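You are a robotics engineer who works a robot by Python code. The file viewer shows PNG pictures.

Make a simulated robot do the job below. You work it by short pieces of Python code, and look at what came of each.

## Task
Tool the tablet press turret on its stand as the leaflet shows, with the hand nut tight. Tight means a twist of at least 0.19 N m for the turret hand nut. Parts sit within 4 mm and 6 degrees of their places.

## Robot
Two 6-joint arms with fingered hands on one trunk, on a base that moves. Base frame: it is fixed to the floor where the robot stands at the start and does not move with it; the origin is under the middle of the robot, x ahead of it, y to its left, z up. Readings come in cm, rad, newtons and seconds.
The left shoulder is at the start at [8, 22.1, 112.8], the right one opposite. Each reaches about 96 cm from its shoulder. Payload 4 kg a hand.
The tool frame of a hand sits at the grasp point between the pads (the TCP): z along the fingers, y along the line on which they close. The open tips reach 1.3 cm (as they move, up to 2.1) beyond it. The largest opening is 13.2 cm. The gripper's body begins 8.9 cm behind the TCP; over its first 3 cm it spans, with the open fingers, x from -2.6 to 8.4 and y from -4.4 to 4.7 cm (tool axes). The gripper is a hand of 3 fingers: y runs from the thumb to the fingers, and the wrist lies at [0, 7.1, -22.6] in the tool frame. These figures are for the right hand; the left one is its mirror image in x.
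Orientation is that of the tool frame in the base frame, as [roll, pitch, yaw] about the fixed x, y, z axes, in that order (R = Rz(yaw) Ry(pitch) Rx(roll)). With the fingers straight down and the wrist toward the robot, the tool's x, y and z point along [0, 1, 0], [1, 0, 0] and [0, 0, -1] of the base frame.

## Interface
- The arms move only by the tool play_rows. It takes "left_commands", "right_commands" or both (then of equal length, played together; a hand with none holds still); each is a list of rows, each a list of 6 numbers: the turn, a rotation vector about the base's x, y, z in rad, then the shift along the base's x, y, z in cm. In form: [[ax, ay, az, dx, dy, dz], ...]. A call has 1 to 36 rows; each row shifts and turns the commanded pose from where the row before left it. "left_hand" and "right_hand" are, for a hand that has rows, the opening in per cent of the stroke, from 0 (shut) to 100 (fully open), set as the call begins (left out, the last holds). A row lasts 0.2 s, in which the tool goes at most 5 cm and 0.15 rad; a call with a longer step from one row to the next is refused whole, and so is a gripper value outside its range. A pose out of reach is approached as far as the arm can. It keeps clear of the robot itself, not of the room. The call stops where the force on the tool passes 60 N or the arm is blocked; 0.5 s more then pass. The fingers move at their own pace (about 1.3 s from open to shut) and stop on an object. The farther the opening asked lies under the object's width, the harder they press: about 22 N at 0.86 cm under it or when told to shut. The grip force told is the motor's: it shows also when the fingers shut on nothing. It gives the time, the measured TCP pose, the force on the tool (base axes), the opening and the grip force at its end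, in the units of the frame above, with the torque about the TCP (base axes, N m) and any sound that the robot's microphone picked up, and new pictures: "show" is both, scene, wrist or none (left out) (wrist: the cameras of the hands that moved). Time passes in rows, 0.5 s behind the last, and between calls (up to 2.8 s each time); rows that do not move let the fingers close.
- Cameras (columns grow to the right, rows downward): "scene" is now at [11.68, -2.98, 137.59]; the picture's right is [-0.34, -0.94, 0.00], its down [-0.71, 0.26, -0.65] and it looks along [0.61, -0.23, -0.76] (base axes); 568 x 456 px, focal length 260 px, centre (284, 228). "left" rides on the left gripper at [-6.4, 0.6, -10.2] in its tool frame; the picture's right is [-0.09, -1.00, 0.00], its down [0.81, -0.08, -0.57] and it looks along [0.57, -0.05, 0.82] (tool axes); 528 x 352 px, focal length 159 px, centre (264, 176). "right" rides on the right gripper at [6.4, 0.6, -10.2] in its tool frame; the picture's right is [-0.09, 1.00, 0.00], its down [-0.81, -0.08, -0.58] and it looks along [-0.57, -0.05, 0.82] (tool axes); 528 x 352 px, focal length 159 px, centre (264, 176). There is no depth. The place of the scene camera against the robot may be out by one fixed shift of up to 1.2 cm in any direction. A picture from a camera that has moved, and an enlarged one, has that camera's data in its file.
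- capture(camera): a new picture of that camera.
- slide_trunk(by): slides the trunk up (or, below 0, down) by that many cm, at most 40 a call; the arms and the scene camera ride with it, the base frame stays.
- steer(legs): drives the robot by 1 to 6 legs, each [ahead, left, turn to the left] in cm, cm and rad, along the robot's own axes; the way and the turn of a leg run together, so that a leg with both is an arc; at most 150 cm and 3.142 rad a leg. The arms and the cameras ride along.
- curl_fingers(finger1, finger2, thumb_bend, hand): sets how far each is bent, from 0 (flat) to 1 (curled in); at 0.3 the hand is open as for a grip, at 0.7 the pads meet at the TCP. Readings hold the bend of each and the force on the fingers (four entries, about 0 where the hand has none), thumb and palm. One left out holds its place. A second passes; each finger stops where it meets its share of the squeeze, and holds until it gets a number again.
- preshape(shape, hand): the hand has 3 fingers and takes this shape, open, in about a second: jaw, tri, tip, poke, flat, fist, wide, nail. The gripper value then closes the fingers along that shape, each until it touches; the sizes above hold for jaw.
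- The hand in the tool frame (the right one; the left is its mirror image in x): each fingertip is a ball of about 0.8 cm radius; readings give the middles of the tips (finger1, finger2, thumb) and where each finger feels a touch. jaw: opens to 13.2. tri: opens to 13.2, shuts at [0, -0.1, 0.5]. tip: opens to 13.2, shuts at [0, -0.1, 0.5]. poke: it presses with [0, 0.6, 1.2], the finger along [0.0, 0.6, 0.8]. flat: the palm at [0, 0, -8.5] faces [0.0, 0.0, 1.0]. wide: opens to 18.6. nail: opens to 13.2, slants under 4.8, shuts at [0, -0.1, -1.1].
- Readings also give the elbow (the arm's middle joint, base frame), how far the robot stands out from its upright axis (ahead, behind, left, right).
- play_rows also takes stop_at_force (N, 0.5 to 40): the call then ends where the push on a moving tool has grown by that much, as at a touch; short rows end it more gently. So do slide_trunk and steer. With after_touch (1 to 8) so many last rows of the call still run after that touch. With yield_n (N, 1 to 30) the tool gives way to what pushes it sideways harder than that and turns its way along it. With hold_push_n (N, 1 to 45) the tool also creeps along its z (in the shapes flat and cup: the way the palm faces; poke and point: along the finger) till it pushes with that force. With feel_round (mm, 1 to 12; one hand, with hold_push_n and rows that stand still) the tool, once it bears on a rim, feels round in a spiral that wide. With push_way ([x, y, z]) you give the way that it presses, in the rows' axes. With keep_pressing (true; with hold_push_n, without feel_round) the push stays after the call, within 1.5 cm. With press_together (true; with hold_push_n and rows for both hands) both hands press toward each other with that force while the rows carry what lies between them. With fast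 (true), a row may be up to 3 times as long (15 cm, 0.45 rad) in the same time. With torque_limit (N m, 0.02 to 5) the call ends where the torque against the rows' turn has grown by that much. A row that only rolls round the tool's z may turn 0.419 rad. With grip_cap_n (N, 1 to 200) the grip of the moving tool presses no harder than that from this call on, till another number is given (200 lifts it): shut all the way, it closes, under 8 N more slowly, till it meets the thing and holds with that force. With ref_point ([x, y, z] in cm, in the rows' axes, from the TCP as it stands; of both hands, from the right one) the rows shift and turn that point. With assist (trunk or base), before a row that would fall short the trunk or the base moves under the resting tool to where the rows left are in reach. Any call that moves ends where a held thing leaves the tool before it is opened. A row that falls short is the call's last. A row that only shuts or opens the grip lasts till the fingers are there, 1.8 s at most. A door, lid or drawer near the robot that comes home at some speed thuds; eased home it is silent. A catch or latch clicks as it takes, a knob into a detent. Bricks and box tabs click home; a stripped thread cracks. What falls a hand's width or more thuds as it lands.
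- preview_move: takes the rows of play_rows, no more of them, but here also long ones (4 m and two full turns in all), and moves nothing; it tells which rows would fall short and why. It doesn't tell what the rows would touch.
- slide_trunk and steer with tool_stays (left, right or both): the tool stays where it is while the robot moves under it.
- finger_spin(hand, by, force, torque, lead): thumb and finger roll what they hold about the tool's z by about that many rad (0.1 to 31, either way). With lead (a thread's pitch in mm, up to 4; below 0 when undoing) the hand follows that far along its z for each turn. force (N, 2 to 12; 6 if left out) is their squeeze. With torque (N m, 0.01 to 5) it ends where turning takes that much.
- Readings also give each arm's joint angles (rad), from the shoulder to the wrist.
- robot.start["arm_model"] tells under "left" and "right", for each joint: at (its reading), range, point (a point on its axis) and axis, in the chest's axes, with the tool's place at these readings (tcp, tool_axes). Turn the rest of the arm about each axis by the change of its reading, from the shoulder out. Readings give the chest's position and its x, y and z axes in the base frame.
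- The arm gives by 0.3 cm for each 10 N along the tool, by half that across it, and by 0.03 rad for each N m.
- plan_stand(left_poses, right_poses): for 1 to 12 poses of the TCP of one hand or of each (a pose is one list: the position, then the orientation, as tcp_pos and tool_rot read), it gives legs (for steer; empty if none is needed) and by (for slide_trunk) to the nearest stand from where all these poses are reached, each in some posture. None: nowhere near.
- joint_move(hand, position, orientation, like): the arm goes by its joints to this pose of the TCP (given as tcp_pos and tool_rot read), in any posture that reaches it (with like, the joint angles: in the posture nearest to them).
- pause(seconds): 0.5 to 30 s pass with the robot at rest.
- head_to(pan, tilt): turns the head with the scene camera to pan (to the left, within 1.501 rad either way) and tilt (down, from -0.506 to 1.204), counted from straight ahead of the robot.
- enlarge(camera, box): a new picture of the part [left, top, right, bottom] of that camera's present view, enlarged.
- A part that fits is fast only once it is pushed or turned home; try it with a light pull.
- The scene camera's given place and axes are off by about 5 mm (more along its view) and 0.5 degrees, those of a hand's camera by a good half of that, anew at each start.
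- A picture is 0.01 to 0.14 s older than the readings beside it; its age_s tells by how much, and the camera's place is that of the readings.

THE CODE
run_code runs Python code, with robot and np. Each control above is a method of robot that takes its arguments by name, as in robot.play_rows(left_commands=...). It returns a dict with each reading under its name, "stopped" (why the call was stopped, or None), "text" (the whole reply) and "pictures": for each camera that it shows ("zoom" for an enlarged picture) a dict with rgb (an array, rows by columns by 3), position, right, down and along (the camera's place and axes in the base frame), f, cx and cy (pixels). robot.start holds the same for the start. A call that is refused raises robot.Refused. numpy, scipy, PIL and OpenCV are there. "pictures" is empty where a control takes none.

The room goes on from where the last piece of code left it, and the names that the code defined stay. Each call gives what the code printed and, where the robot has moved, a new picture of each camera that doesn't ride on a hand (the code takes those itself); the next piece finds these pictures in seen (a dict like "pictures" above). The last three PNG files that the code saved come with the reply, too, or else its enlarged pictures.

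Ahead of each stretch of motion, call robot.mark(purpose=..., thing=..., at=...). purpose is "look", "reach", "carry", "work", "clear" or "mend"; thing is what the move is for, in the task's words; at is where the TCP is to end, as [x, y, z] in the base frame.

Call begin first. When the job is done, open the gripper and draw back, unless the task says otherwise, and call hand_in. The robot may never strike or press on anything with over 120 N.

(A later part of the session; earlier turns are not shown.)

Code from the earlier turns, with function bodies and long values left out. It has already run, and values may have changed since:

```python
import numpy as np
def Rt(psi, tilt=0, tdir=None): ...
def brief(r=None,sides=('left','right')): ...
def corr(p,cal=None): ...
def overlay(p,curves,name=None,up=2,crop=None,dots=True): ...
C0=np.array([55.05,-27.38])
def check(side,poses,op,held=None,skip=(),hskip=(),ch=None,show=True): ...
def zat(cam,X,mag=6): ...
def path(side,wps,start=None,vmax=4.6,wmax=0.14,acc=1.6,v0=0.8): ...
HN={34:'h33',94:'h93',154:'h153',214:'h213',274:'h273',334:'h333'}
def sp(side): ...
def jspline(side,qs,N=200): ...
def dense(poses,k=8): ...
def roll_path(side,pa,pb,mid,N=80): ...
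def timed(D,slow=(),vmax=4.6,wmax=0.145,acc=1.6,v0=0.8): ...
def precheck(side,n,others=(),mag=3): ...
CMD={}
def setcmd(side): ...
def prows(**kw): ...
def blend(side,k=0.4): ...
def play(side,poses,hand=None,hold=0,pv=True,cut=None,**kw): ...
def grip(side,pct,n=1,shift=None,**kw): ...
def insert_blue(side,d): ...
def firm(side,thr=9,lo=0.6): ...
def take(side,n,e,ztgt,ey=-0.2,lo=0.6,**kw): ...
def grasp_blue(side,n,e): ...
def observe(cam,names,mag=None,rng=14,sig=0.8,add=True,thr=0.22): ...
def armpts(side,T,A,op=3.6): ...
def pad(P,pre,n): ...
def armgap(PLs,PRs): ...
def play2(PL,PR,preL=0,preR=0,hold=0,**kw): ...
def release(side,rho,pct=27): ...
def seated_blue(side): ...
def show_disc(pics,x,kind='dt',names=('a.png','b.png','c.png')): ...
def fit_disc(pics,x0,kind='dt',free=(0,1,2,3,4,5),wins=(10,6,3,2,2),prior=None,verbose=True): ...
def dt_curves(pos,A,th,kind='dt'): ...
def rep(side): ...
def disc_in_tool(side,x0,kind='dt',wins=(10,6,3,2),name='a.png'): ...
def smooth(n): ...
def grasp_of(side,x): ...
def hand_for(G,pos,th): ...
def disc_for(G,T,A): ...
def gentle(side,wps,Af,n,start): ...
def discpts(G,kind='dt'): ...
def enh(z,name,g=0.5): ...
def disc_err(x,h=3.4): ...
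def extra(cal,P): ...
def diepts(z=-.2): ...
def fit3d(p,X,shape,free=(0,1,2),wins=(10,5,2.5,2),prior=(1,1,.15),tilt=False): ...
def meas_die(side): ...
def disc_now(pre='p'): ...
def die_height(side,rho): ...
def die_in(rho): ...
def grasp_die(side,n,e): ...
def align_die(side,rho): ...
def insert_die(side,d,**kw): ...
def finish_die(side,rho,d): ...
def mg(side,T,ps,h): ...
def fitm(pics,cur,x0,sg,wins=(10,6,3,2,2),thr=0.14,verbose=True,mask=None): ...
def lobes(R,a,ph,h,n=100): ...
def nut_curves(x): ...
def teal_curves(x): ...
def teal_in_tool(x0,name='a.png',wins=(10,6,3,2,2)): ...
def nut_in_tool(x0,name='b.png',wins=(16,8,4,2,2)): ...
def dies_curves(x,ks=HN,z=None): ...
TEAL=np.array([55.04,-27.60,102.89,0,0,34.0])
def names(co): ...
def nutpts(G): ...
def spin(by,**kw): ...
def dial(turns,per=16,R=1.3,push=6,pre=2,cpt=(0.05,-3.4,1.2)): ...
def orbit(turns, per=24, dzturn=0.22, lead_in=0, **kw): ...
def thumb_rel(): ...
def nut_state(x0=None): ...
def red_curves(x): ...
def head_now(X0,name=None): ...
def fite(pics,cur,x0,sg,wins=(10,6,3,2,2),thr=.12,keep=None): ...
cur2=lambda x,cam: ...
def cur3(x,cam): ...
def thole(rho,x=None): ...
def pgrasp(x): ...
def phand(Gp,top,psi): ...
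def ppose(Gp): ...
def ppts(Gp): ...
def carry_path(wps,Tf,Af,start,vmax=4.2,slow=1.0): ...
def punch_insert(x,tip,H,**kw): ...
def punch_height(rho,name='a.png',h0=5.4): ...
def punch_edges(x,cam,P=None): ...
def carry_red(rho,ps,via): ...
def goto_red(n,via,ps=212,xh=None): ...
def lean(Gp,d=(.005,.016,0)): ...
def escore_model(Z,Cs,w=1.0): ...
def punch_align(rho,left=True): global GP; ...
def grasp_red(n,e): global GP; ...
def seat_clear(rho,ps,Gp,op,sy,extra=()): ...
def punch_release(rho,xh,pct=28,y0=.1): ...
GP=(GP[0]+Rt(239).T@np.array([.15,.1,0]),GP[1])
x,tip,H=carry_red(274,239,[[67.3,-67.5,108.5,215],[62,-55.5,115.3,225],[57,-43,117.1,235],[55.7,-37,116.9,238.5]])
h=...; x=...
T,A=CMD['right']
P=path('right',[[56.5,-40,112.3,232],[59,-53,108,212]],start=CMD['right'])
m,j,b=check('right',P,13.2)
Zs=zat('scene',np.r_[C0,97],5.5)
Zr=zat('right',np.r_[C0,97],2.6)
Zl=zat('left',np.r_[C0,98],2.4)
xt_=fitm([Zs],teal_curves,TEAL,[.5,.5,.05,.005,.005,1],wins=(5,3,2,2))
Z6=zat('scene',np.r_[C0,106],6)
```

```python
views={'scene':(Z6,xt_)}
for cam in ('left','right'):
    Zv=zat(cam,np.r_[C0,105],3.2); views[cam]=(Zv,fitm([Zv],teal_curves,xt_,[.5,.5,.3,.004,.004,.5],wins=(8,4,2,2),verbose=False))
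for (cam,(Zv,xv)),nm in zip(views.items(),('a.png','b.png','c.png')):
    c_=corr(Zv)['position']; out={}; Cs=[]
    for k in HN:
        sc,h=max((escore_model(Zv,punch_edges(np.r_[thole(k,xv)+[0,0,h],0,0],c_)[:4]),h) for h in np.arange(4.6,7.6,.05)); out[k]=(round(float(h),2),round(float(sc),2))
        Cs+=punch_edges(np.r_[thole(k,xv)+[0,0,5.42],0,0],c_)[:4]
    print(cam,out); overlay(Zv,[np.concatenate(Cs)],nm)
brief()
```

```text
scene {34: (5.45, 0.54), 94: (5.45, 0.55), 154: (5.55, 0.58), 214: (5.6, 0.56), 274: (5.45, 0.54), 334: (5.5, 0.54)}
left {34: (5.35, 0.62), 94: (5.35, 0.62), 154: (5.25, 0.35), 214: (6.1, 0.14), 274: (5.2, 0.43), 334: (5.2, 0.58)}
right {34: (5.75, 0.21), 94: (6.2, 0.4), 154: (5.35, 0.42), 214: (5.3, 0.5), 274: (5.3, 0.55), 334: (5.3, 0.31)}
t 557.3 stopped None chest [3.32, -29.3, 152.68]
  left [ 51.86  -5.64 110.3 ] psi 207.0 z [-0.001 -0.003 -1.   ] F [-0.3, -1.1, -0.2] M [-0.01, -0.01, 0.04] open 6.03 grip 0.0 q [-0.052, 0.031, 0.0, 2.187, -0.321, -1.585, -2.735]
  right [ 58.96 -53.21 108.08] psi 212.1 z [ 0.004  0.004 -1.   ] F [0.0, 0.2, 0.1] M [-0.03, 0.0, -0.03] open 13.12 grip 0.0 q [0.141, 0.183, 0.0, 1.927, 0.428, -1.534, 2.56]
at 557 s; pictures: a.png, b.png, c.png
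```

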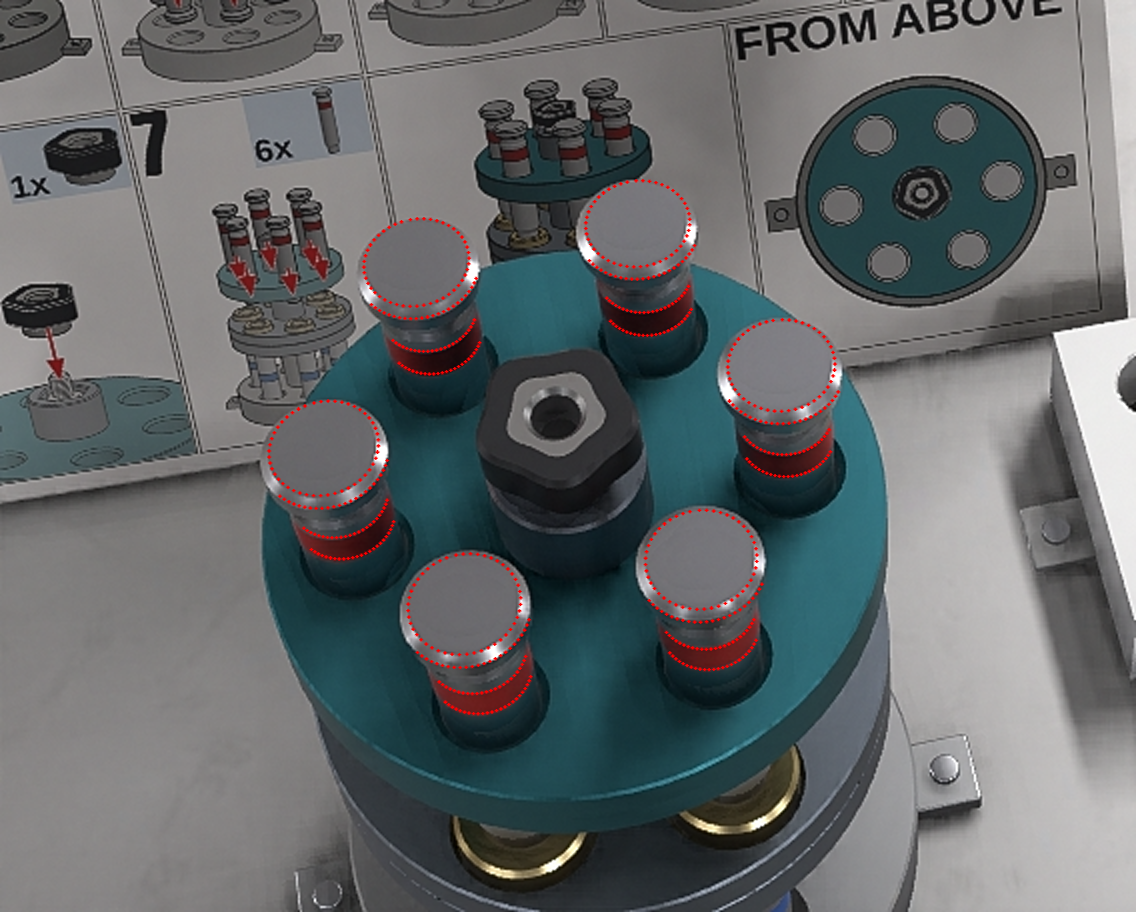

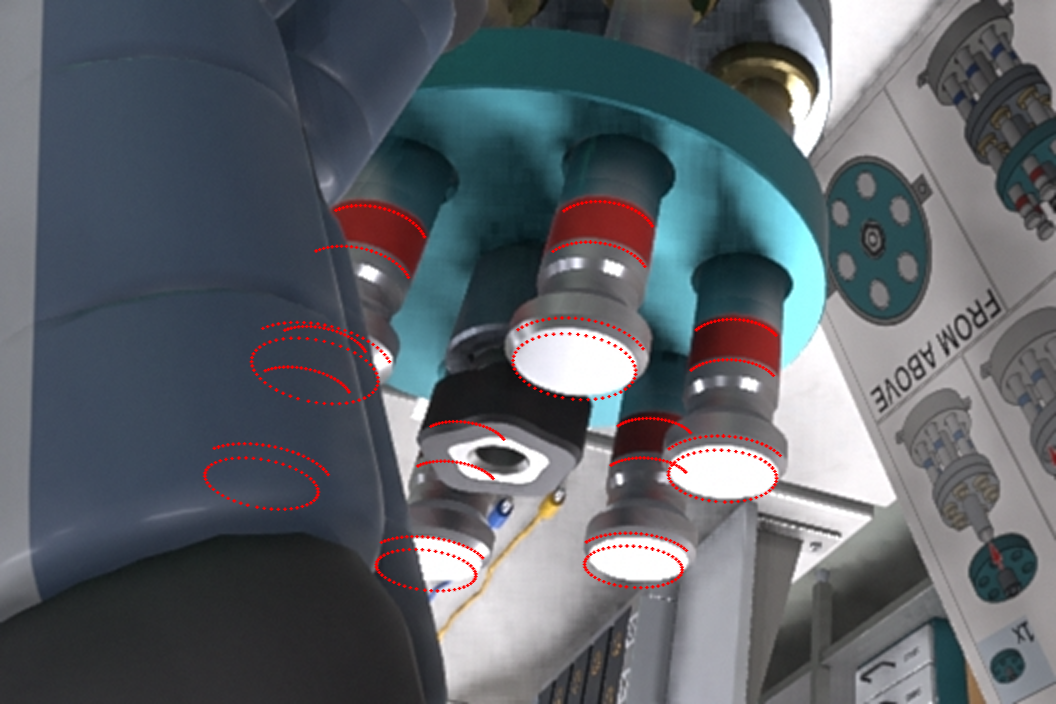

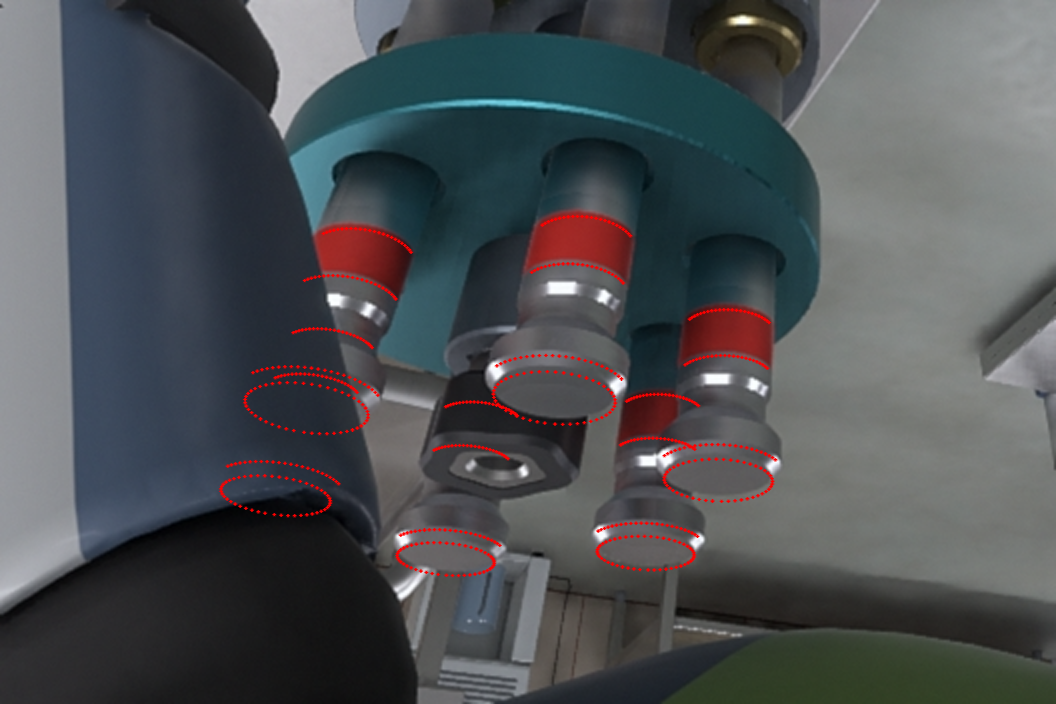

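Request:
hand_in()

```text
Handed in.
```

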